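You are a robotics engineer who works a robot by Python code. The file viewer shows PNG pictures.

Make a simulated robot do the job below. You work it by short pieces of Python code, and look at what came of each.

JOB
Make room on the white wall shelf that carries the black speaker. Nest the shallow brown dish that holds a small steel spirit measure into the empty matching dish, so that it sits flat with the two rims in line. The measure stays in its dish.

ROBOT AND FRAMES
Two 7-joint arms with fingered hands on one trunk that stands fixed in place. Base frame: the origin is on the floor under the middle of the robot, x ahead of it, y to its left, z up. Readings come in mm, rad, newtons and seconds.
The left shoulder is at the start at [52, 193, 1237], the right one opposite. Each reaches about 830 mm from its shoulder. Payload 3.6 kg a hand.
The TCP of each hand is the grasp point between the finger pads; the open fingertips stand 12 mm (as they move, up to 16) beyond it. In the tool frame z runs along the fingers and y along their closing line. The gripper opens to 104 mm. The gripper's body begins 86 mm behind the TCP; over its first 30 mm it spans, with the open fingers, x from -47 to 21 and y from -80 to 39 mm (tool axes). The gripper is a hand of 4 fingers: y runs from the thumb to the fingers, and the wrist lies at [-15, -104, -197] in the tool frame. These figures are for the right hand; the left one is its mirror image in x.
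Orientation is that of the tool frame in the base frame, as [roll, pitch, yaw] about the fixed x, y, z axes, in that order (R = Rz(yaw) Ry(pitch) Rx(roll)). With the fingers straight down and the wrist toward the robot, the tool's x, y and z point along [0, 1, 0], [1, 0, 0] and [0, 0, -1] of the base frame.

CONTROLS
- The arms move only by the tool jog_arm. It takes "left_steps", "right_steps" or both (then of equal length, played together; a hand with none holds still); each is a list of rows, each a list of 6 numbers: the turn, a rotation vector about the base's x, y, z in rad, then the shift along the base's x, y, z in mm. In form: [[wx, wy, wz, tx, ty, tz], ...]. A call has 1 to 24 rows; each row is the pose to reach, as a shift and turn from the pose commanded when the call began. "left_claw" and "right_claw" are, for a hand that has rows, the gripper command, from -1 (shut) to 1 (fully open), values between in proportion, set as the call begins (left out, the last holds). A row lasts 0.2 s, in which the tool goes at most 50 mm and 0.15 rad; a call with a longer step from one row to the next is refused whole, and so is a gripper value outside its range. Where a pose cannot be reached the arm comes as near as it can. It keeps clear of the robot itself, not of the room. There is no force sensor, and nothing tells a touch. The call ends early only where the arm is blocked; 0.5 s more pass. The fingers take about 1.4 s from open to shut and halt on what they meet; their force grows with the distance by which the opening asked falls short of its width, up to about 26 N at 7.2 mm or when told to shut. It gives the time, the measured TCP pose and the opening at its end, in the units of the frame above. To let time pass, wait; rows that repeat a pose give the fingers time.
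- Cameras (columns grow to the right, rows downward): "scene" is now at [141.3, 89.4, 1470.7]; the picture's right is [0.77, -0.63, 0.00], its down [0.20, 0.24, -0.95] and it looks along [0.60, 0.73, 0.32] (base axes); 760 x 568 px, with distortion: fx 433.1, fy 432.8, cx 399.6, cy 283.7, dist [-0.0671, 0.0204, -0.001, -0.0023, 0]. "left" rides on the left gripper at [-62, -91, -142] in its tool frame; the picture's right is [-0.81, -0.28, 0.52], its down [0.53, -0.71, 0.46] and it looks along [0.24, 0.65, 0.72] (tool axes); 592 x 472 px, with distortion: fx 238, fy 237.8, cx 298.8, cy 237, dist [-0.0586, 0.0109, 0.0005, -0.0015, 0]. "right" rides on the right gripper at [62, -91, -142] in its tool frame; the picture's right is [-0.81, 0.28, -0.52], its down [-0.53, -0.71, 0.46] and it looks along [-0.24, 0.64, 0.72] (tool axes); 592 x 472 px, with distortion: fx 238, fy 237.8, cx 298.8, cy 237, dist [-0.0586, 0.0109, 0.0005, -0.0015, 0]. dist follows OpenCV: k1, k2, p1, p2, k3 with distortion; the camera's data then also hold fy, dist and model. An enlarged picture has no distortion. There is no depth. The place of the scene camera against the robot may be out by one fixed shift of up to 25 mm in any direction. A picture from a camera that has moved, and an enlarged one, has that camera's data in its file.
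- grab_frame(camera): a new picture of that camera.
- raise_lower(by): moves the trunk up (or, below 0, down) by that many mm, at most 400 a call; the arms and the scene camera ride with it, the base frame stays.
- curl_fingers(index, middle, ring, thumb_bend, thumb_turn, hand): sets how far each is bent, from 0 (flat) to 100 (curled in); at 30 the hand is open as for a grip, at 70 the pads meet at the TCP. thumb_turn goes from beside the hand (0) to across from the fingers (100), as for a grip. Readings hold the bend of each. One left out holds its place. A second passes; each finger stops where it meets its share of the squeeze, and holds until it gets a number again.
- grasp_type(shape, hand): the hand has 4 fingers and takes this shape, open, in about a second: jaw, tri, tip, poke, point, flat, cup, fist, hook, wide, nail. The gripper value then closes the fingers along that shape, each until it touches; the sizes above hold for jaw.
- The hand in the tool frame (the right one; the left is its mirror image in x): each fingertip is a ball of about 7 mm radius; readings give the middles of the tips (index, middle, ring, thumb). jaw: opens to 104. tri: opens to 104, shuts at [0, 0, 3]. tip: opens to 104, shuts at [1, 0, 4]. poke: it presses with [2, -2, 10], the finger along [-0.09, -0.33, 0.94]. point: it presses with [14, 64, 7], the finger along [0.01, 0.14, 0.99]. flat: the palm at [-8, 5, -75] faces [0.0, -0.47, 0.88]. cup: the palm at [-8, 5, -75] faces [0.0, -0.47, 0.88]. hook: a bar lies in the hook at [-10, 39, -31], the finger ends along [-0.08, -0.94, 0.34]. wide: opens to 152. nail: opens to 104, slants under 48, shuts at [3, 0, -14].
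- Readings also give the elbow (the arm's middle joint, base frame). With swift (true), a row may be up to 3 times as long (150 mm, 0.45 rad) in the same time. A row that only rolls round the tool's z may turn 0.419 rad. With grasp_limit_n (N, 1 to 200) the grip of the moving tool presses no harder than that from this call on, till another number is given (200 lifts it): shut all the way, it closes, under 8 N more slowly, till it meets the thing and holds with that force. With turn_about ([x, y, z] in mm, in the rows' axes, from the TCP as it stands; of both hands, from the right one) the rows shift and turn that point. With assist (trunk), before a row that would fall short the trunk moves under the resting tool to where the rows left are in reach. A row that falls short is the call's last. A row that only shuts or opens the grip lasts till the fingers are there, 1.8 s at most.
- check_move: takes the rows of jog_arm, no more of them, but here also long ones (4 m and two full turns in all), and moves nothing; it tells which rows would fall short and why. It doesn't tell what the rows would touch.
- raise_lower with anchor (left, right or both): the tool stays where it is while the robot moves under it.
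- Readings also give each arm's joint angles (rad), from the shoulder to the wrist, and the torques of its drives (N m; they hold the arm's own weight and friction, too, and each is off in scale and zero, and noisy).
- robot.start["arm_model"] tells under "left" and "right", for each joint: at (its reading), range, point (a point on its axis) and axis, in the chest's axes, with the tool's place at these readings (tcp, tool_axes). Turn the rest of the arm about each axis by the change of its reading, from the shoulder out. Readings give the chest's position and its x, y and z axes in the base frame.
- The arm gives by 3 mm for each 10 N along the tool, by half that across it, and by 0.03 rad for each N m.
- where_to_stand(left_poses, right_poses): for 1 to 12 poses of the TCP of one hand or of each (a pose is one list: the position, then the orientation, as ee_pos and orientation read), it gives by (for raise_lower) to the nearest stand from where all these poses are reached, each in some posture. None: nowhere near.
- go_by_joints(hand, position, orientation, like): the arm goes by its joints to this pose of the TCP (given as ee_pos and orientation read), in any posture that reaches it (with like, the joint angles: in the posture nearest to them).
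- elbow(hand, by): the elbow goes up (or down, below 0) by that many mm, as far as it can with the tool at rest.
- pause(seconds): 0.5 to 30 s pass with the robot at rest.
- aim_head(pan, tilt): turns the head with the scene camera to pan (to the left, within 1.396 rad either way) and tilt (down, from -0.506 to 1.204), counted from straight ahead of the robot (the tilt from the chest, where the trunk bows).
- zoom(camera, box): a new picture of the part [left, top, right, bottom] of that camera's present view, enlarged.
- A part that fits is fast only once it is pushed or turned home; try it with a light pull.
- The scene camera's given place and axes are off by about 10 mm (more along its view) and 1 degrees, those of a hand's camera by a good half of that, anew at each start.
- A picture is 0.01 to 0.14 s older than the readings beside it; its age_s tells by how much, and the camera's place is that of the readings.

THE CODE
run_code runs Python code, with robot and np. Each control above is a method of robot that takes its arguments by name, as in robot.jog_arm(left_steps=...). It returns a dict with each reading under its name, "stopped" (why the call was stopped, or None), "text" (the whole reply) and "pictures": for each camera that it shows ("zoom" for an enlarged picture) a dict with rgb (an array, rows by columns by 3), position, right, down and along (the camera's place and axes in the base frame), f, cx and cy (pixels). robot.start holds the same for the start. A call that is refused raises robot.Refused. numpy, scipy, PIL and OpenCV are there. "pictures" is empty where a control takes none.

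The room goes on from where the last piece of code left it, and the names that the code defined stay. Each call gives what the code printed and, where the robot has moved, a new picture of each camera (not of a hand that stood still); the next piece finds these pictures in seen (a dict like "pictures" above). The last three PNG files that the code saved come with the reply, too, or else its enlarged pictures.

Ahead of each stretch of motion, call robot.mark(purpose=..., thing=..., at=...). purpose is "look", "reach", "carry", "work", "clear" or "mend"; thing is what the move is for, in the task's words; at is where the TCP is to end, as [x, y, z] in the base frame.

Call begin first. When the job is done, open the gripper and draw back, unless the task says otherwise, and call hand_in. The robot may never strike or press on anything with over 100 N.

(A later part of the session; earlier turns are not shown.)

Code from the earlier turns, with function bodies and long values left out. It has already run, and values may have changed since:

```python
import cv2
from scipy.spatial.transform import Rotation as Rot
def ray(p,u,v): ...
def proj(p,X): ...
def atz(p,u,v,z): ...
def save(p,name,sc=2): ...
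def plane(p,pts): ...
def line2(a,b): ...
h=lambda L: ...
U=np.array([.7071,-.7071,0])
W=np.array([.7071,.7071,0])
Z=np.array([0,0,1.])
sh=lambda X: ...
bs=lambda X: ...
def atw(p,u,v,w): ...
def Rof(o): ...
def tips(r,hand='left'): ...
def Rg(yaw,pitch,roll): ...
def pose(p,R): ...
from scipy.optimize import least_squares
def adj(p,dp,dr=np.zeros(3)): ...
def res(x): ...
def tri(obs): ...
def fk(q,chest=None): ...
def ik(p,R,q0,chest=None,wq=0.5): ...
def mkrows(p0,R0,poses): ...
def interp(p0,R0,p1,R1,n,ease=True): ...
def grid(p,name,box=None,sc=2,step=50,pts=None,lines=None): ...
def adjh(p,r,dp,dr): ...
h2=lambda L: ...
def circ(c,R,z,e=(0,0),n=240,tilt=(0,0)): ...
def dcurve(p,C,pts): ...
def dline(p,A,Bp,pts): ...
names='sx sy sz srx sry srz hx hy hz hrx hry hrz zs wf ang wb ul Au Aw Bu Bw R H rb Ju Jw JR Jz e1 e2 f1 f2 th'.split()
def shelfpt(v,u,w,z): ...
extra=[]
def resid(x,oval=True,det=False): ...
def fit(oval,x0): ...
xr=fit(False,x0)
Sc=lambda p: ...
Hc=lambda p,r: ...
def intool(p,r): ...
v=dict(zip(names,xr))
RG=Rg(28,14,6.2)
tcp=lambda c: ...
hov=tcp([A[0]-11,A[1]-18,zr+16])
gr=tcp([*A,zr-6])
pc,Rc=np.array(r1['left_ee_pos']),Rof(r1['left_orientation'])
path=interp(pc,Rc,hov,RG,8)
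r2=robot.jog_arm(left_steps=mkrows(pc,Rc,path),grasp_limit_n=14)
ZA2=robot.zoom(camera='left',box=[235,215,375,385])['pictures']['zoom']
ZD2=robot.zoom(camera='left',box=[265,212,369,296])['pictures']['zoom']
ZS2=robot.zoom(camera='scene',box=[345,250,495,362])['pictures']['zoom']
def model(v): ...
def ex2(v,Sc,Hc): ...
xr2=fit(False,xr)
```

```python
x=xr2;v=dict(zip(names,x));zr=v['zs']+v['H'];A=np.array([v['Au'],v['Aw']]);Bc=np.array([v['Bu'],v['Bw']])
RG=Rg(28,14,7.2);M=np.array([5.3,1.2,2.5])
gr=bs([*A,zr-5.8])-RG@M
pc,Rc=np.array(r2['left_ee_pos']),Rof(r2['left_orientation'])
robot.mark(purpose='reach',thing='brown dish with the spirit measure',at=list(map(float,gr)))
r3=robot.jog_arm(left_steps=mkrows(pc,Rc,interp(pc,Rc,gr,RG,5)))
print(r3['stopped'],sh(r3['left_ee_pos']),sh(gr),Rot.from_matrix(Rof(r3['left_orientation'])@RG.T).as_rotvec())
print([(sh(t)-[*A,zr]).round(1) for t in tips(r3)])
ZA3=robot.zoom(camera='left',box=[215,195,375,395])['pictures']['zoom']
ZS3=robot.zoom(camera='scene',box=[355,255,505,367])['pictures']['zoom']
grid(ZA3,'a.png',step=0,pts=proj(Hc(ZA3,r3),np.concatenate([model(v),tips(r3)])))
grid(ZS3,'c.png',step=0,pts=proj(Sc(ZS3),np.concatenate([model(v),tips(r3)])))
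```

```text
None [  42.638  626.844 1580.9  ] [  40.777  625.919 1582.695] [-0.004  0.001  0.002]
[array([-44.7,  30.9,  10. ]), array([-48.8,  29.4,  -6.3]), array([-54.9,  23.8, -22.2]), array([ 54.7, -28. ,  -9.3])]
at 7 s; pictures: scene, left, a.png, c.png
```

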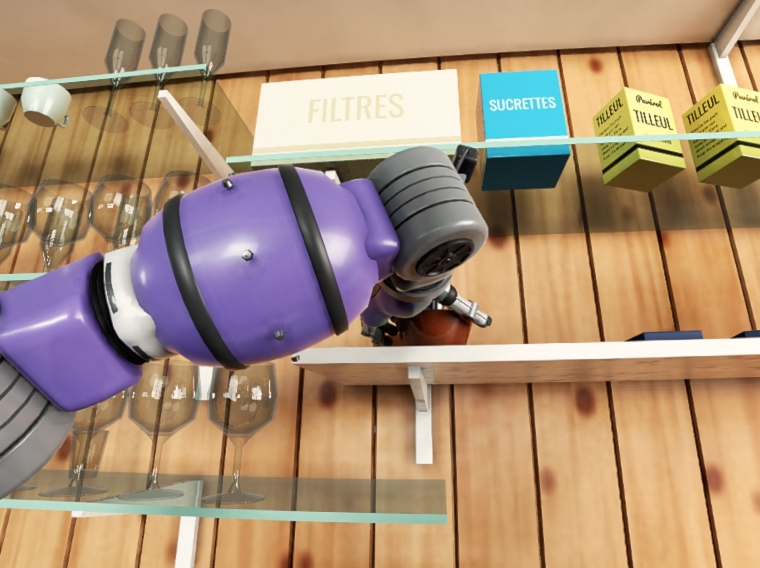

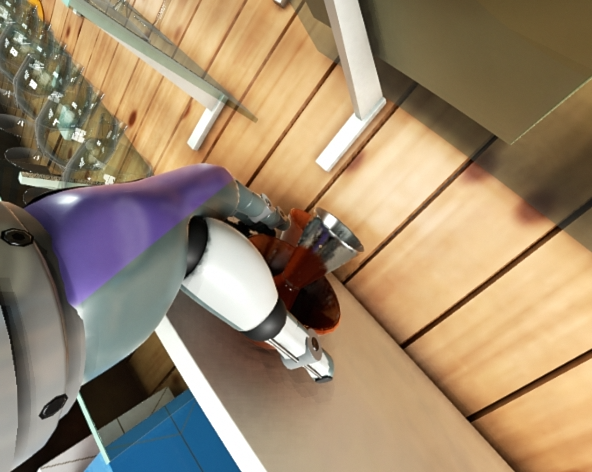

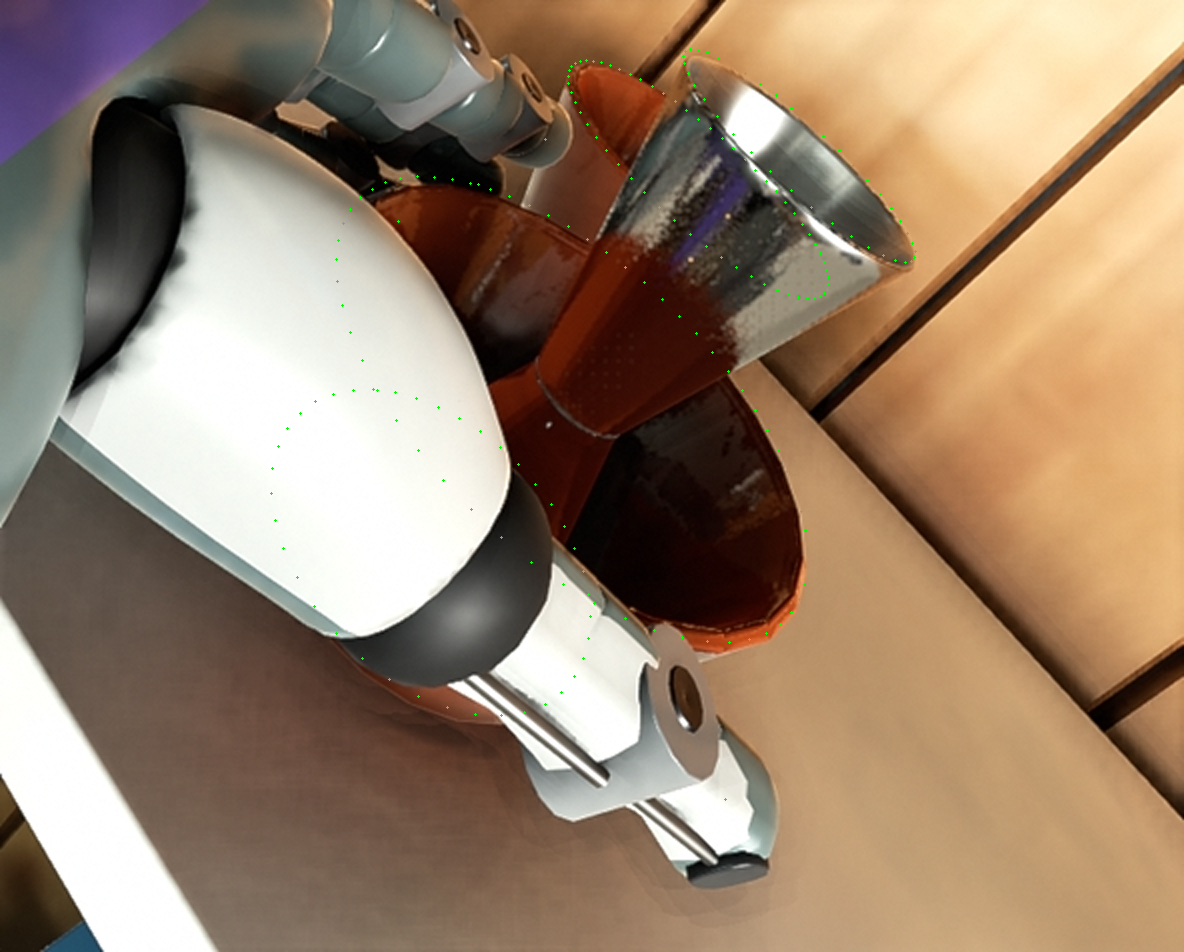

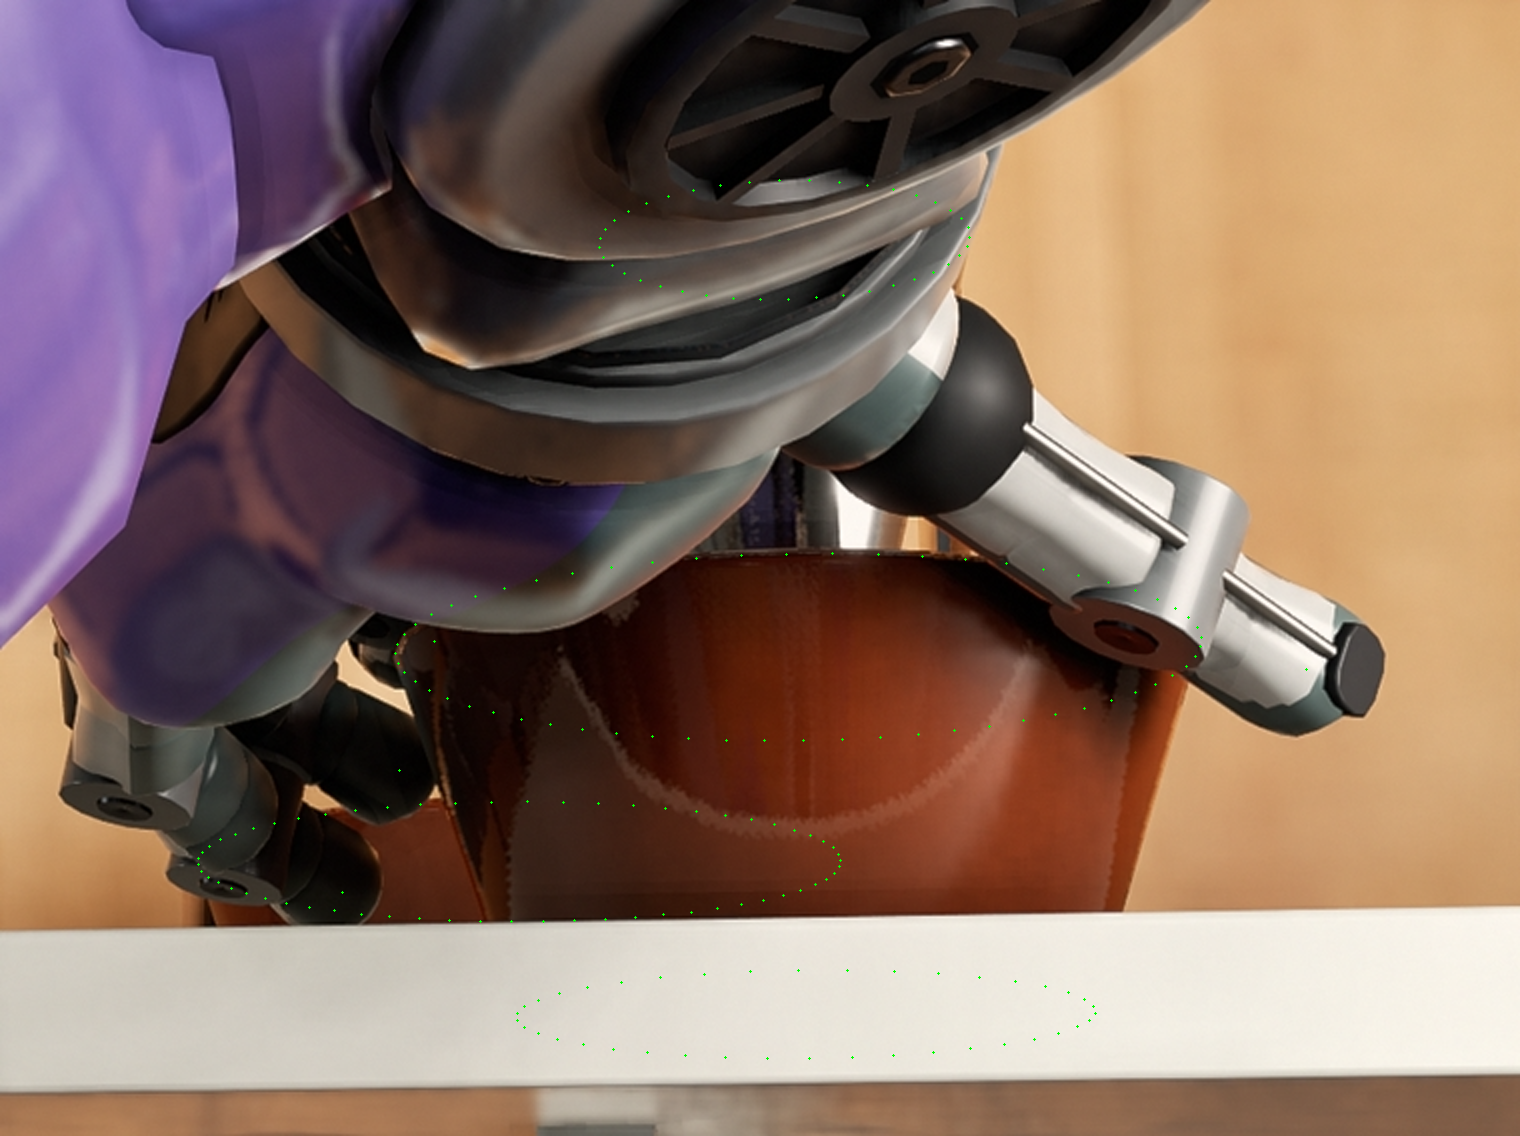

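```python
R3=Rof(r3['left_orientation']);p3=np.array(r3['left_ee_pos'])
print('centre in tool',R3.T@(bs([*A,zr-7])-p3))
fw=RG[:,2]*[1,1,0];fw/=np.linalg.norm(fw)
d=fw*4.5+Z*0.5
robot.mark(purpose='reach',thing='brown dish with the spirit measure',at=list(map(float,p3+d)))
r4=robot.jog_arm(left_steps=[[0,0,0,*map(float,d*t)] for t in(.5,1)])
R4=Rof(r4['left_orientation']);p4=np.array(r4['left_ee_pos'])
c4=R4.T@(bs([*A,zr-7])-p4);print('centre in tool',c4)
tp=np.array([sh(t)-[*A,zr] for t in tips(r4)]);print(tp.round(1))
if -7<c4[2]<-1 and -9<tp[1,2]<-4:
    r5=robot.curl_fingers(hand='left',middle=43,thumb_bend=43);print(r5['text'])
    print(np.array([sh(t)-[*A,zr] for t in tips(r5)]).round(1))
    ZA5=robot.zoom(camera='left',box=[215,195,375,395])['pictures']['zoom']
    ZS5=robot.zoom(camera='scene',box=[355,255,505,367])['pictures']['zoom']
    grid(ZA5,'a.png',step=0,pts=proj(Hc(ZA5,r5),np.concatenate([model(v),tips(r5)])))
    grid(ZS5,'c.png',step=0,pts=proj(Sc(ZS5),np.concatenate([model(v),tips(r5)])))
```

```text
centre in tool [5.273 2.441 0.732]
centre in tool [ 6.743  1.442 -3.129]
[[-43.5  34.9  10.6]
 [-47.6  33.4  -5.8]
 [-53.7  27.8 -21.7]
 [ 55.9 -24.   -8.6]]
t: 9.4
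left_ee_pos: [477.3, 414.7, 1581.1]
left_orientation: [2.693, 1.298, 2.977]
left_gripper_width: 91.2
left_shape: fingers
left_bend: [30.0, 40.0, 30.0, 41.0, 97.0]
left_fingertips: [[-6.1, 58.2, 2.8], [11.2, 45.0, 5.5], [28.3, 59.7, -0.1], [-1.9, -48.6, 1.7]]
left_joint angles: [0.288, 2.391, 0.742, 1.613, 1.054, -1.587, 2.52]
left_joint torques: [6.81, 10.36, 3.68, -4.37, -0.75, 0.27, -0.07]
left_elbow: [93.1, 391.7, 1479.6]
right_ee_pos: [350.2, -107.9, 1474.7]
right_orientation: [3.14, -0.001, 1.571]
right_gripper_width: 103.6
right_shape: jaw
right_bend: [30.0, 30.0, 30.0, 30.0, 97.0]
right_fingertips: [[5.8, 57.6, 3.3], [-11.4, 58.4, 4.9], [-27.4, 59.1, 0.2], [-0.5, -59.5, 3.0]]
right_joint angles: [2.929, 0.546, -1.321, 1.482, 1.848, -2.009, 1.035]
right_joint torques: [8.79, -1.79, 3.0, -3.15, -0.47, 0.4, 0.06]
right_elbow: [203.9, -329.4, 1475.1]
trunk travel left (down, up): [-464.0, 72.0]
chest position: [32.5, -0.5, 1243.3]
chest axes: [[0.9317, 0.0, -0.3632], [0.0, 1.0, 0.0001], [0.3632, -0.0001, 0.9317]]
head pan, tilt: [0.885, -0.321]
[[-43.1  34.8  10.2]
 [-34.3  27.9  -8.7]
 [-53.3  27.6 -22.1]
 [ 47.7 -19.2  -6.1]]
at 9 s; pictures: scene, left, a.png, c.png
```

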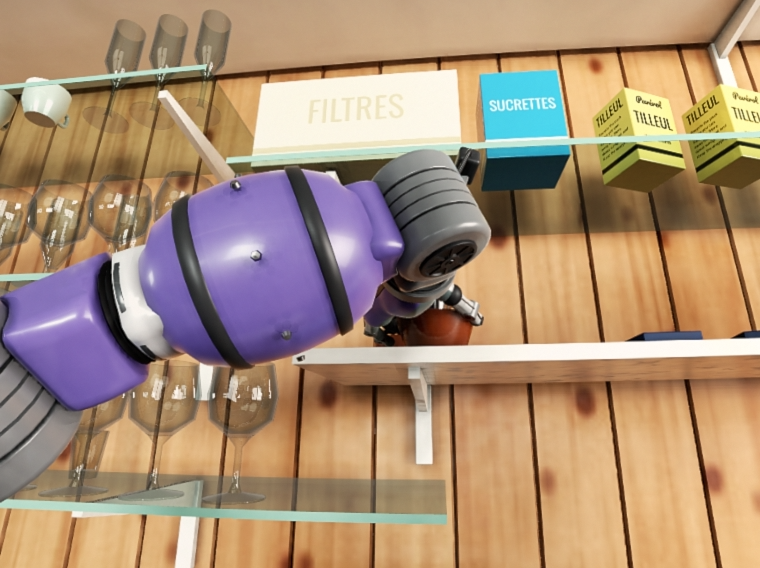

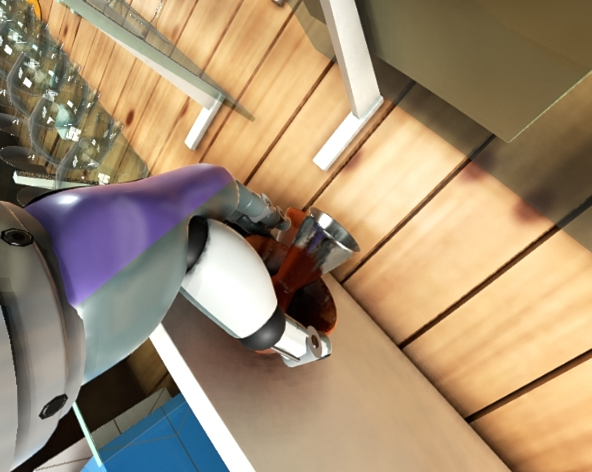

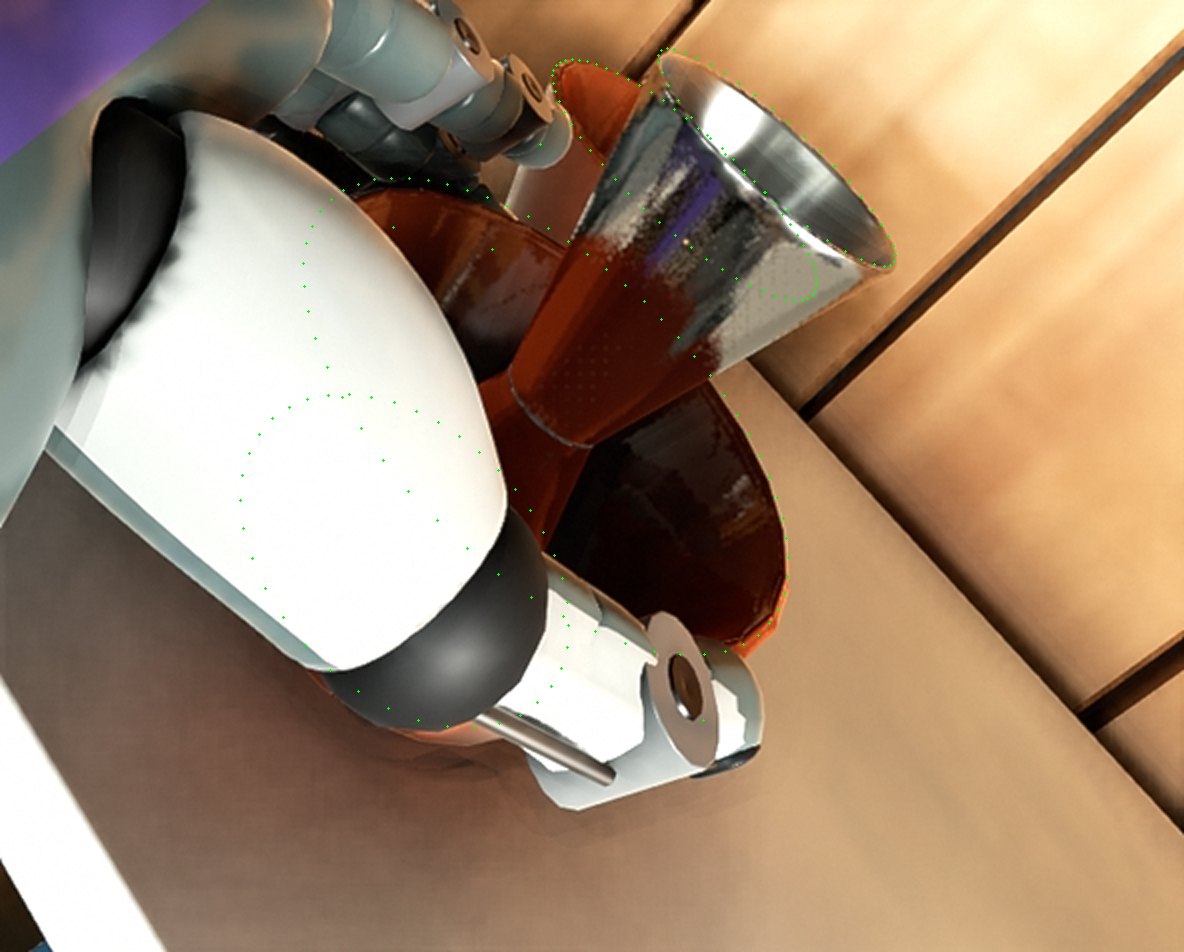

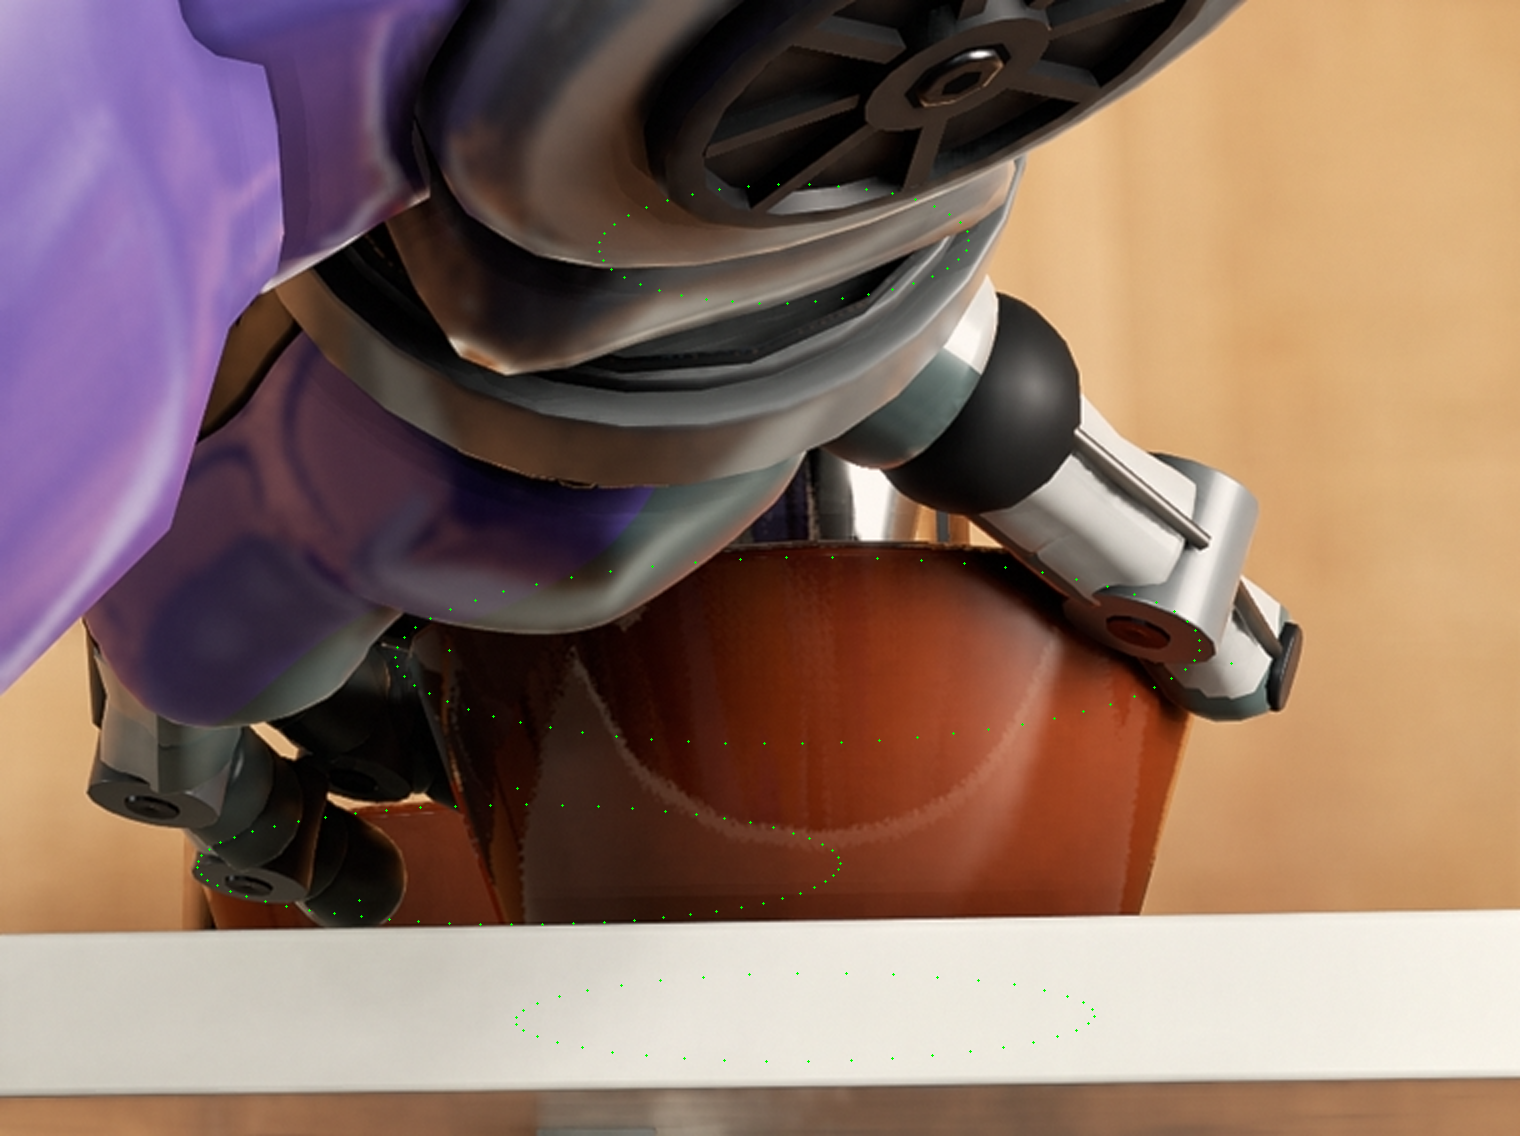

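```python
def fitdish(obs,c0,prior=0.15):
    # obs: list of (cam, kind, pts); kind rim/base/jig ; returns rim centre (shelf frame), tilt
    def curves(y):
        c=y[:3];t=y[3:5]/100;n=np.array([-t[0],-t[1],1]);n/=np.linalg.norm(n)
        cb=c-n*v['H'];cj=c+n*(v['Jz']-zr)+[y[5],y[6],0]
        return dict(rim=circ(c,v['R'],c[2],tilt=t),base=circ(cb,v['rb'],cb[2],tilt=t),jig=circ(cj,v['JR'],cj[2],tilt=t))
    def f(y):
        C=curves(y);r=[]
        for cam,k,pts in obs:
            if k=='side':
                cb=C['base'];cr=C['rim'];H=cv2.convexHull(proj(cam,np.concatenate([cb,cr])).astype(np.float32))
                r.append(np.array([cv2.pointPolygonTest(H,(float(a),float(b)),True) for a,b in pts])/2)
            else: r.append(dcurve(cam,C[k],pts)/2)
        return np.concatenate(r+[y[3:5]/100/prior,y[5:7]/1.5])
    y0=np.array([*c0,0,0,0,0.])
    o=least_squares(lambda d:f(y0+d-1),np.ones(7),diff_step=.02);y=y0+o.x-1
    sd=np.sqrt(np.diag(np.linalg.inv(o.jac.T@o.jac)))
    print('rim centre',y[:3].round(1),'slope u,w deg',np.degrees(y[3:5]/100).round(1),'jig off',y[5:].round(1),'sd',sd.round(1),'rms',np.sqrt((o.fun**2).mean()).round(2))
    return y,np.concatenate([c[::4] for c in curves(y).values()])
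a=Hc(ZA5,r5);c=Sc(ZS5)
y5,C5=fitdish([(a,'rim',h2([(360,198),(400,188),(450,192),(510,216),(562,246),(712,383),(745,432),(772,490),(786,545),(786,590),(776,630),(750,654)])),
 (a,'base',h2([(400,733),(450,745),(312,675)])),
 (a,'jig',h2([(660,58),(680,53),(730,76),(790,122),(850,180),(890,235),(895,265),(870,268),(820,238),(750,185),(690,120)])),
 (c,'rim',h2([(740,546),(830,541),(920,542),(1000,549)])),(c,'side',h2([(1140,912),(1165,820),(1190,720),(503,920),(470,820),(440,740)]))],[*A,zr])
print('shift',y5[:3]-[*A,zr]);print(np.array([sh(t)-y5[:3] for t in tips(r5)]).round(1))
zz=robot.zoom(camera='scene',box=[360,290,500,352]);zz=robot.zoom(camera='left',box=[230,190,310,255]);zz=robot.zoom(camera='left',box=[275,300,355,375])
```

```text
rim centre [  41.5  624.9 1583.4] slope u,w deg [ 0.4 -0.3] jig off [-0.6 -0.4] sd [0.2 0.5 0.2 0.7 0.6 0.6 0.9] rms 0.71
shift [ 1.756 -2.992  0.446]
[[-44.9  37.7   9.7]
 [-36.   30.9  -9.1]
 [-55.   30.6 -22.5]
 [ 46.  -16.2  -6.5]]
at 9 s; pictures: 048_zoom.png, 049_zoom.png, 050_zoom.png
```

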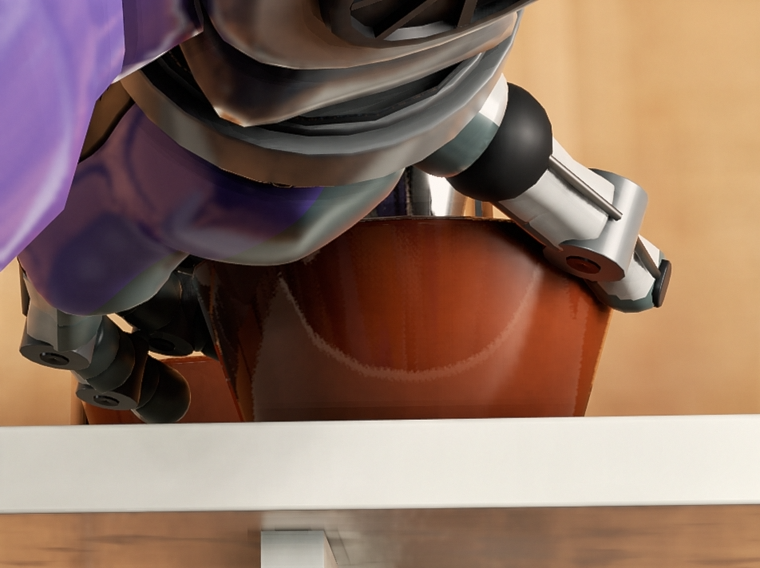

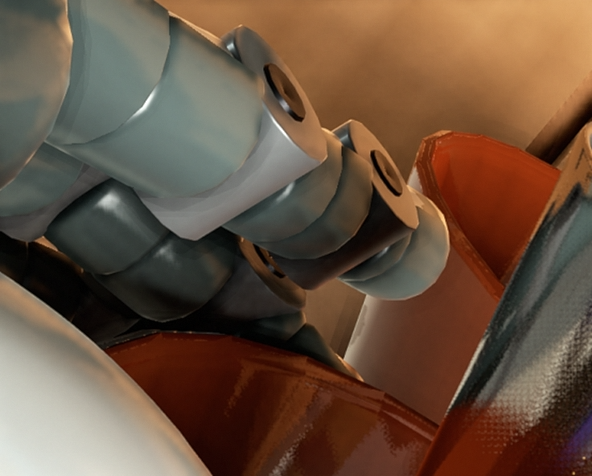

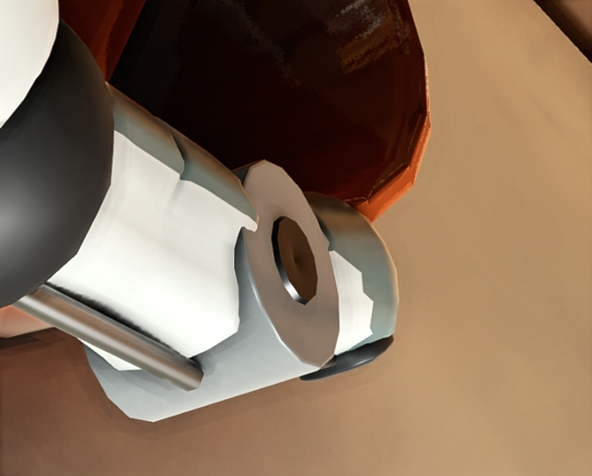

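```python
p5=np.array(r5['left_ee_pos']);R5=Rof(r5['left_orientation'])
robot.mark(purpose='carry',thing='brown dish with the spirit measure',at=list(map(float,p5+Z*8)))
r6=robot.jog_arm(left_steps=[[0,0,0,0,0,d] for d in(2,5,8)])
print(r6['stopped'],sh(r6['left_ee_pos'])-sh(p5),r6['left_bend'],r6['left_fingertips'],r6['left_gripper_width'])
def carried(r,ra,Ca):
    Ra=Rof(ra['left_orientation']);R=Rof(r['left_orientation'])
    return (Ca-np.array(ra['left_ee_pos']))@Ra@R.T+np.array(r['left_ee_pos'])
ZA6=robot.zoom(camera='left',box=[215,195,375,395])['pictures']['zoom']
ZS6=robot.zoom(camera='scene',box=[355,255,505,367])['pictures']['zoom']
grid(ZA6,'a.png',step=0,pts=proj(Hc(ZA6,r6),carried(r6,r5,C5)))
grid(ZS6,'c.png',step=0,pts=proj(Sc(ZS6),carried(r6,r5,C5)))
```

```text
None [1.556 0.    9.4  ] [30.0, 39.0, 30.0, 43.0, 98.0] [[-6.1, 58.2, 2.8], [12.5, 46.4, 5.0], [28.3, 59.7, -0.1], [-1.4, -48.5, 3.1]] 91.3
at 10 s; pictures: scene, left, a.png, c.png
```

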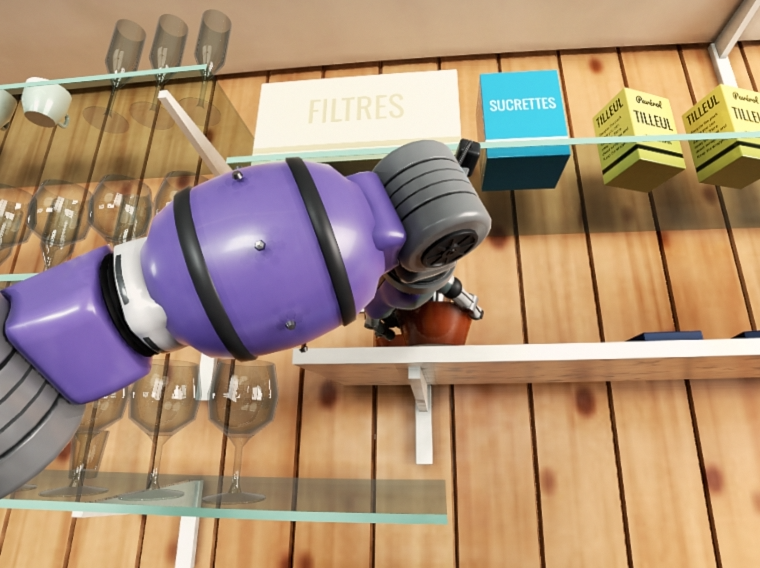

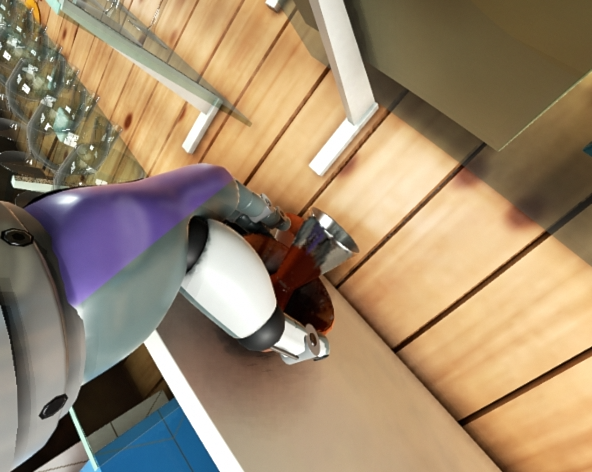

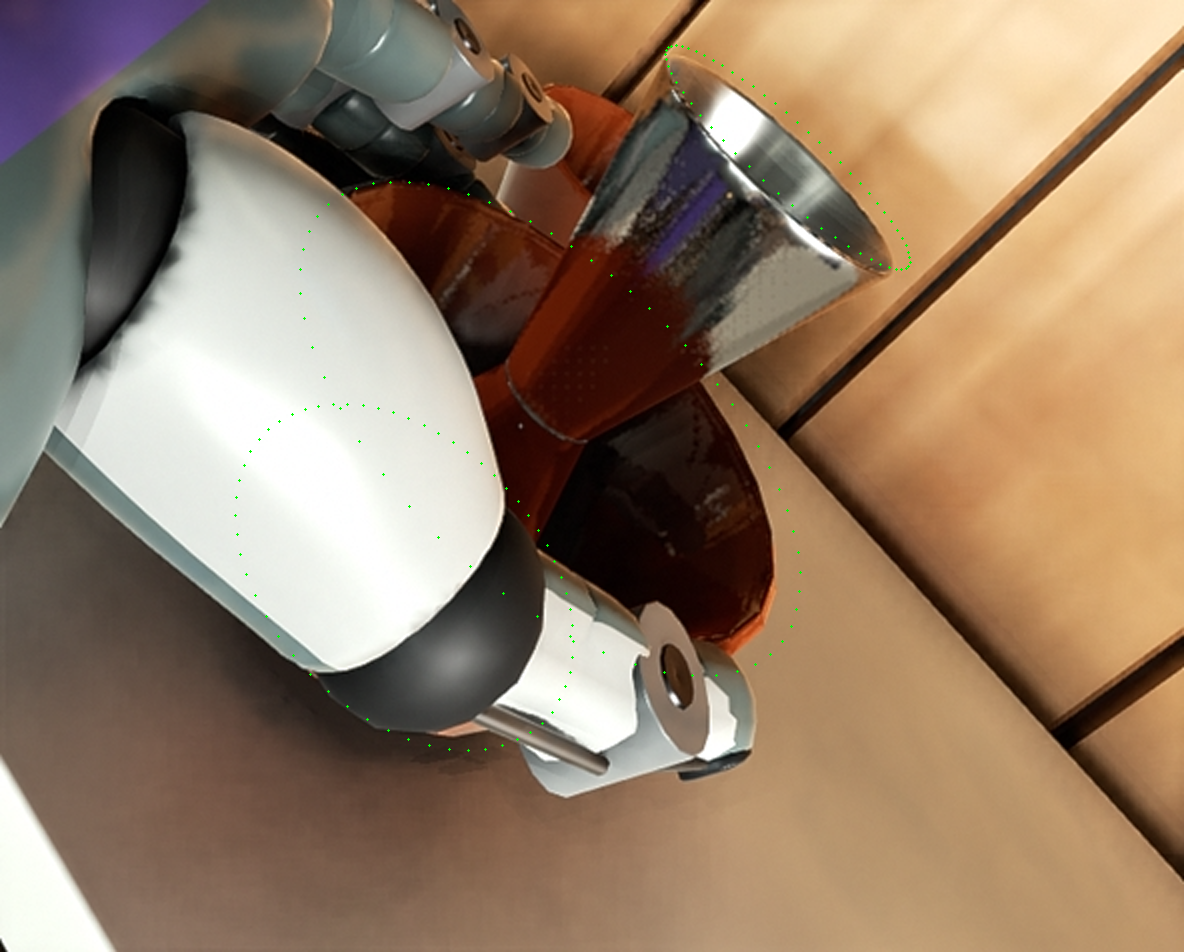

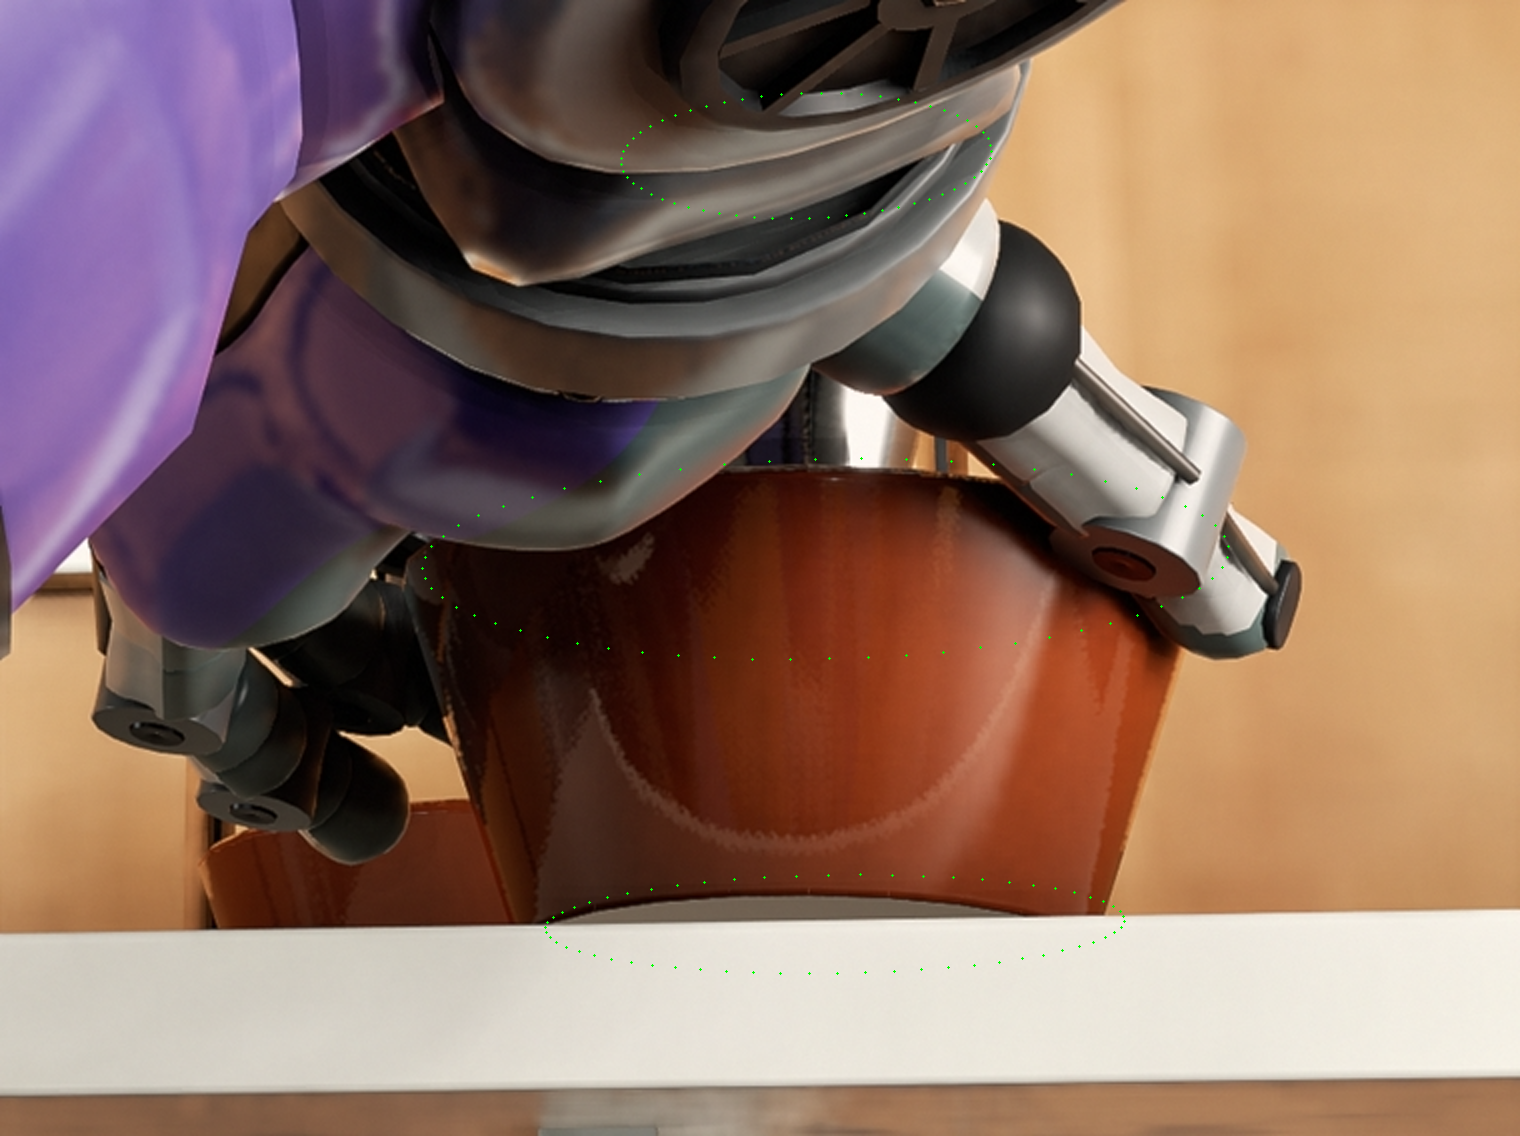

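```python
a=Hc(ZA6,r6);c=Sc(ZS6)
y6,C6=fitdish([(a,'rim',h2([(352,193),(395,181),(445,188),(505,212),(562,246),(701,382),(735,432),(760,487),(773,540),(775,588),(765,625),(735,653)])),
 (a,'base',h2([(440,735),(470,736)])),
 (a,'jig',h2([(665,60),(682,55),(730,78),(790,127),(845,182),(884,240),(891,270),(868,272),(820,241),(750,186),(692,120)])),
 (c,'rim',h2([(730,466),(830,464),(920,469),(995,478),(406,570)])),(c,'base',h2([(560,912),(650,896),(790,890),(920,895),(1020,906)])),
 (c,'side',h2([(1106,912),(1145,785),(1183,660),(510,920),(468,790),(425,650)]))],y5[:3]+[0,0,9])
print(np.array([sh(t)-y6[:3] for t in tips(r6)]).round(1))
p6=np.array(r6['left_ee_pos']);R6=Rof(r6['left_orientation'])
print('rim centre in tool',R6.T@(bs(y6[:3])-p6),'before',R5.T@(bs(y5[:3])-p5),'rot',Rot.from_matrix(R6@R5.T).as_rotvec())
grid(ZA6,'a.png',step=0,pts=proj(a,C6));grid(ZS6,'c.png',step=0,pts=proj(c,C6))
```

```text
rim centre [  40.7  625.8 1590.9] slope u,w deg [-0.7 -1.1] jig off [ 0.1 -0.6] sd [0.2 0.7 0.2 0.5 0.7 0.5 1. ] rms 0.83
[[-42.4  36.8  12. ]
 [-35.3  30.2  -7.9]
 [-52.7  30.  -20.2]
 [ 48.7 -16.1  -5.8]]
rim centre in tool [ 1.5    2.075 -6.665] before [-0.658 -0.189 -6.875] rot [ 0.008 -0.003 -0.003]
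at 10 s; pictures: a.png, c.png
```

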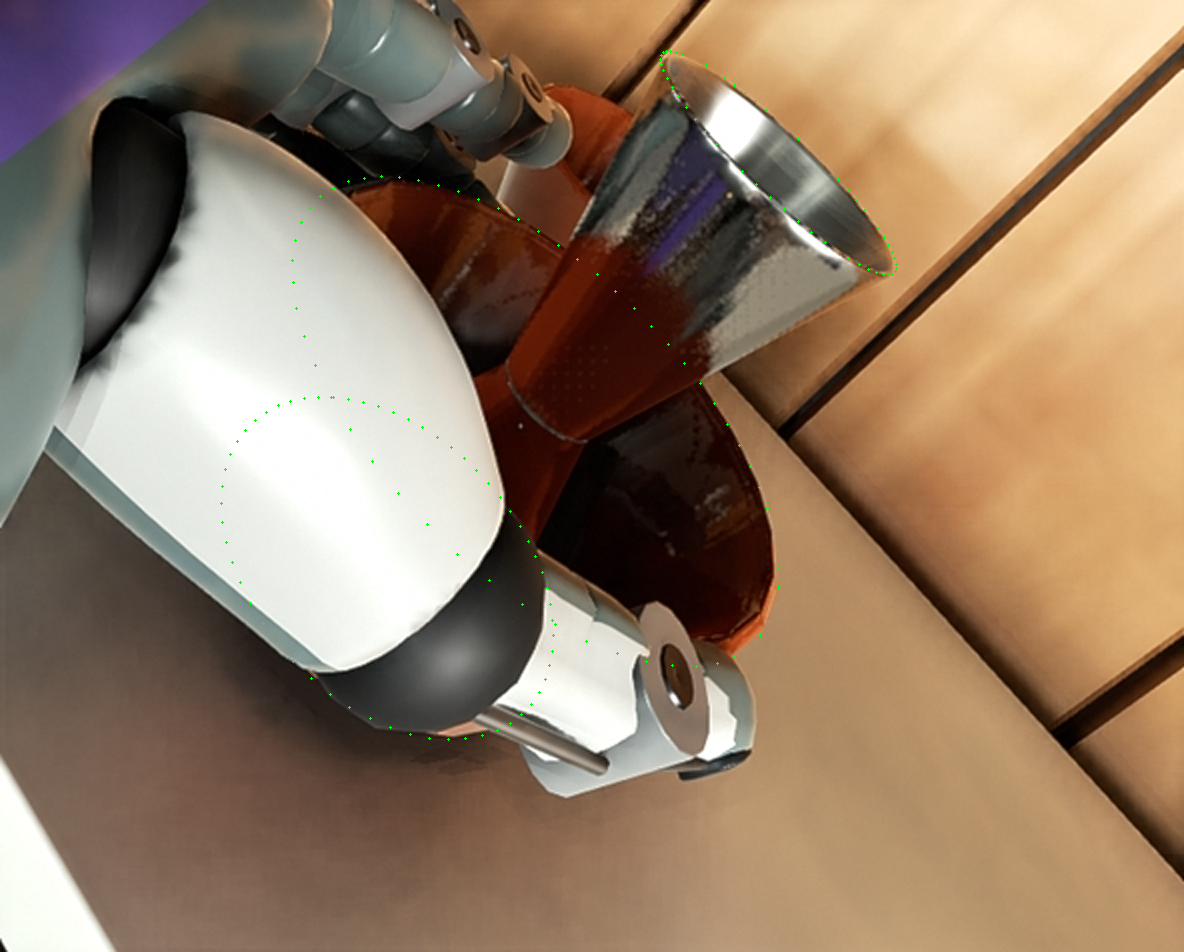

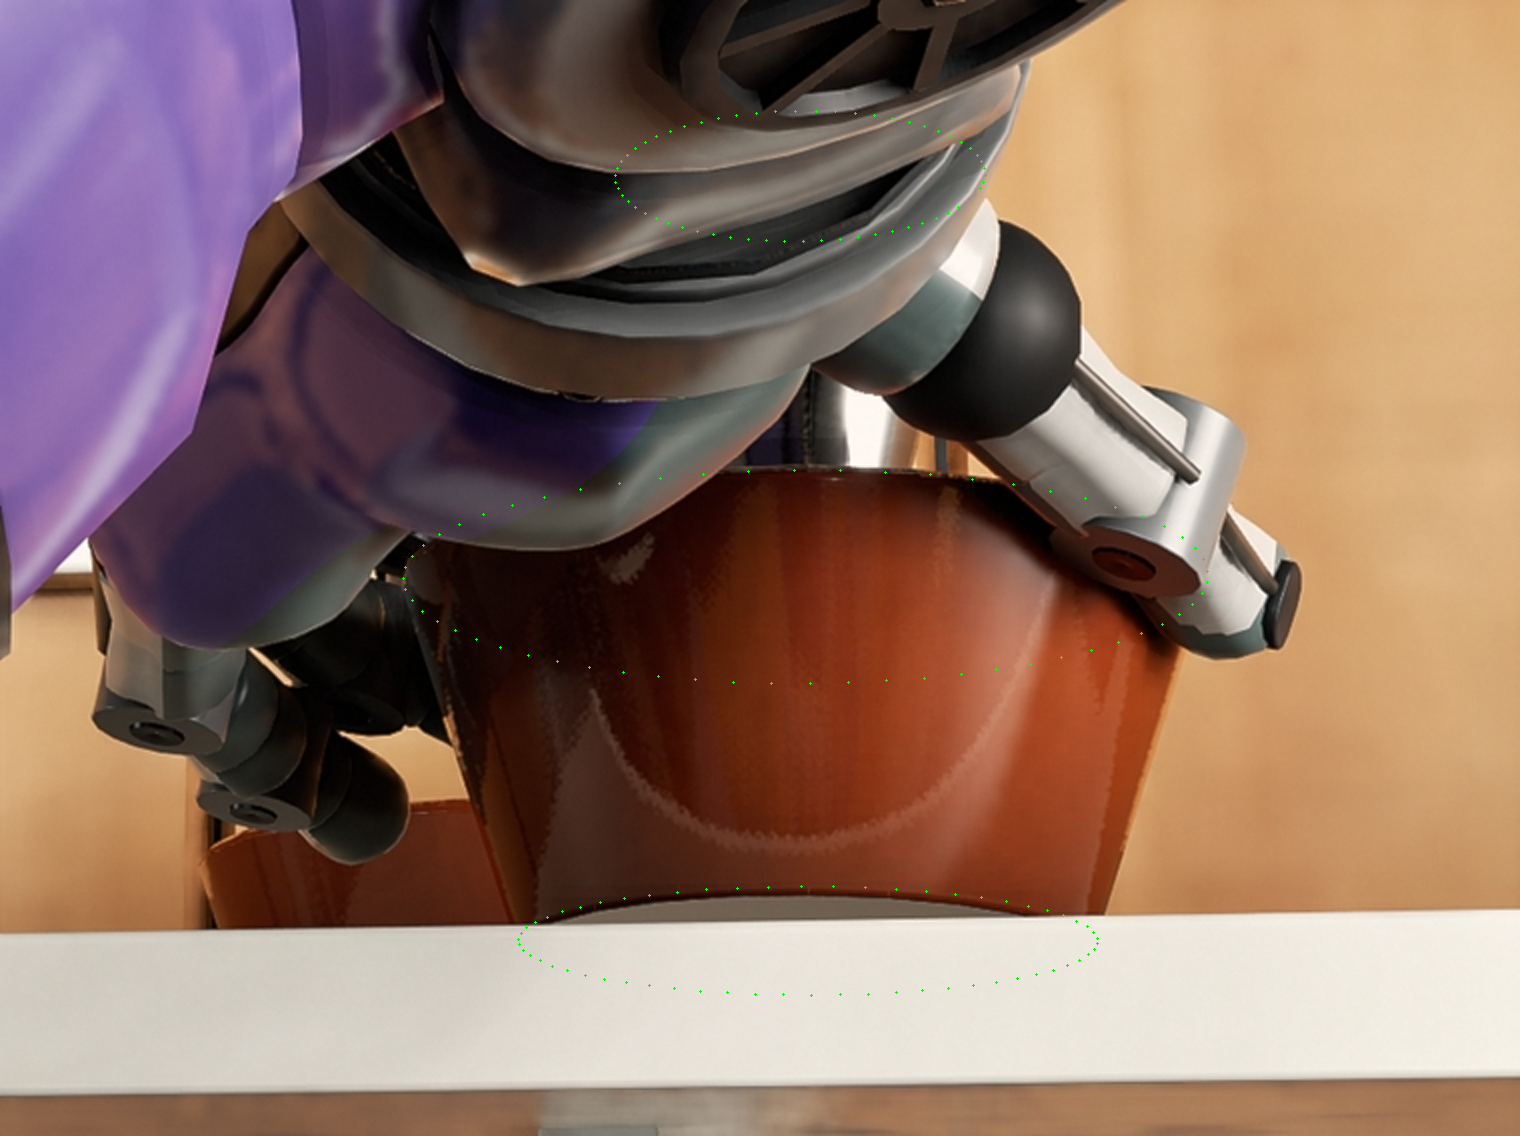

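```python
cT=R6.T@(bs(y6[:3])-p6)
n6=bs([-y6[3]/100,-y6[4]/100,1]);n6/=np.linalg.norm(n6)
lev=np.cross(n6,Z)*0.8
Rend=Rot.from_rotvec(Z*np.radians(7)).as_matrix()@Rot.from_rotvec(lev).as_matrix()@R6
print('yaw now',np.degrees(np.arctan2(Rend[:,2]@U,Rend[:,2]@W)))
c0=y6[:3].copy();c1=np.array([Bc[0],Bc[1]-4,zr+v['H']+7.5])
ss=lambda t:(lambda u:u*u*(3-2*u))(np.clip(t,0,1))
N=18;path=[];rv=Rot.from_matrix(Rend@R6.T).as_rotvec()
for i in range(1,N+1):
    t=i/N;a_=ss((t-.17)/.83);b_=ss(t/.42)
    c=np.array([*(c0[:2]+(c1[:2]-c0[:2])*a_),c0[2]+(c1[2]-c0[2])*b_]);R=Rot.from_rotvec(rv*a_).as_matrix()@R6
    path.append((bs(c)-R@cT,R))
    print(i,c.round(1),'dist to B',np.linalg.norm(c[:2]-Bc).round(),'cam top',sh(path[-1][0]+R@[-85,-91,-165]).round())
ck=robot.check_move(left_steps=mkrows(p6,R6,path+[(path[-1][0]-Z*40,Rend)]));print(ck['text'])
if 'every row is in reach' in ck['text']:
    robot.mark(purpose='carry',thing='brown dish with the spirit measure',at=list(map(float,path[-1][0]-Z*38)))
    r7=robot.jog_arm(left_steps=mkrows(p6,R6,path));print(r7['text'])
    p7=np.array(r7['left_ee_pos']);R7=Rof(r7['left_orientation']);print(sh(p7+R7@cT),c1)
```

```text
yaw now 20.98308745373314
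1 [  40.7  625.8 1592.9] dist to B 136.0 cam top [  68.  457. 1702.]
2 [  40.7  625.8 1598. ] dist to B 136.0 cam top [  68.  457. 1707.]
3 [  40.7  625.8 1605.1] dist to B 136.0 cam top [  68.  457. 1715.]
4 [  40.2  627.2 1613.1] dist to B 134.0 cam top [  68.  458. 1723.]
5 [  38.7  631.6 1620.9] dist to B 129.0 cam top [  67.  463. 1730.]
6 [  36.3  638.4 1627.3] dist to B 122.0 cam top [  66.  470. 1736.]
7 [  33.3  647.2 1631.1] dist to B 113.0 cam top [  64.  479. 1740.]
8 [  29.7  657.7 1631.8] dist to B 102.0 cam top [  62.  489. 1741.]
9 [  25.7  669.2 1631.8] dist to B 90.0 cam top [  60.  501. 1740.]
10 [  21.4  681.5 1631.8] dist to B 77.0 cam top [  58.  514. 1740.]
11 [  17.1  694.  1631.8] dist to B 63.0 cam top [  55.  526. 1740.]
12 [  12.9  706.2 1631.8] dist to B 50.0 cam top [  53.  539. 1740.]
13 [   8.9  717.8 1631.8] dist to B 38.0 cam top [  51.  551. 1740.]
14 [   5.2  728.4 1631.8] dist to B 27.0 cam top [  49.  562. 1739.]
15 [   2.2  737.3 1631.8] dist to B 18.0 cam top [  47.  571. 1739.]
16 [  -0.2  744.3 1631.8] dist to B 10.0 cam top [  46.  578. 1739.]
17 [  -1.8  748.8 1631.8] dist to B 6.0 cam top [  45.  583. 1739.]
18 [  -2.4  750.4 1631.8] dist to B 4.0 cam top [  45.  584. 1739.]
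every row is in reach
left fingertips at the last pose, as now bent (base frame): [[517.0, 588.0, 1604.0], [519.0, 579.0, 1584.0], [505.0, 589.0, 1572.0], [556.0, 491.0, 1586.0]]
t: 14.4
left_ee_pos: [534.7, 534.1, 1629.4]
left_orientation: [2.635, 1.312, 3.039]
left_gripper_width: 90.6
left_shape: fingers
left_bend: [30.0, 38.0, 30.0, 37.0, 98.0]
left_fingertips: [[-6.1, 58.2, 2.8], [12.1, 48.4, 5.1], [28.3, 59.7, -0.1], [-2.2, -46.8, 4.3]]
left_joint angles: [0.014, 2.491, 0.777, 0.949, 0.984, -1.312, 2.26]
left_joint torques: [10.36, 11.47, 3.39, -2.7, -0.8, 0.77, -0.02]
left_elbow: [164.8, 365.9, 1471.3]
right_ee_pos: [350.2, -107.6, 1474.7]
right_orientation: [3.14, -0.001, 1.571]
right_gripper_width: 103.6
right_shape: jaw
right_bend: [30.0, 30.0, 30.0, 30.0, 97.0]
right_fingertips: [[5.8, 57.6, 3.3], [-11.4, 58.4, 4.9], [-27.4, 59.1, 0.2], [-0.5, -59.5, 3.0]]
right_joint angles: [2.934, 0.545, -1.319, 1.477, 1.848, -2.012, 1.033]
right_joint torques: [8.6, -1.97, 3.12, -3.21, -0.47, 0.41, 0.06]
right_elbow: [198.1, -331.1, 1473.5]
left joints allow a turn about the tool's z of: [2.618, -0.175]
trunk travel left (down, up): [-464.0, 72.0]
chest position: [32.8, 0.6, 1242.7]
chest axes: [[0.9307, 0.0, -0.3657], [0.0, 1.0, -0.0001], [0.3657, 0.0001, 0.9307]]
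head pan, tilt: [0.885, -0.321]
[  -4.104  750.236 1629.699] [  -2.35   750.358 1631.775]
at 14 s; pictures: scene, left
```

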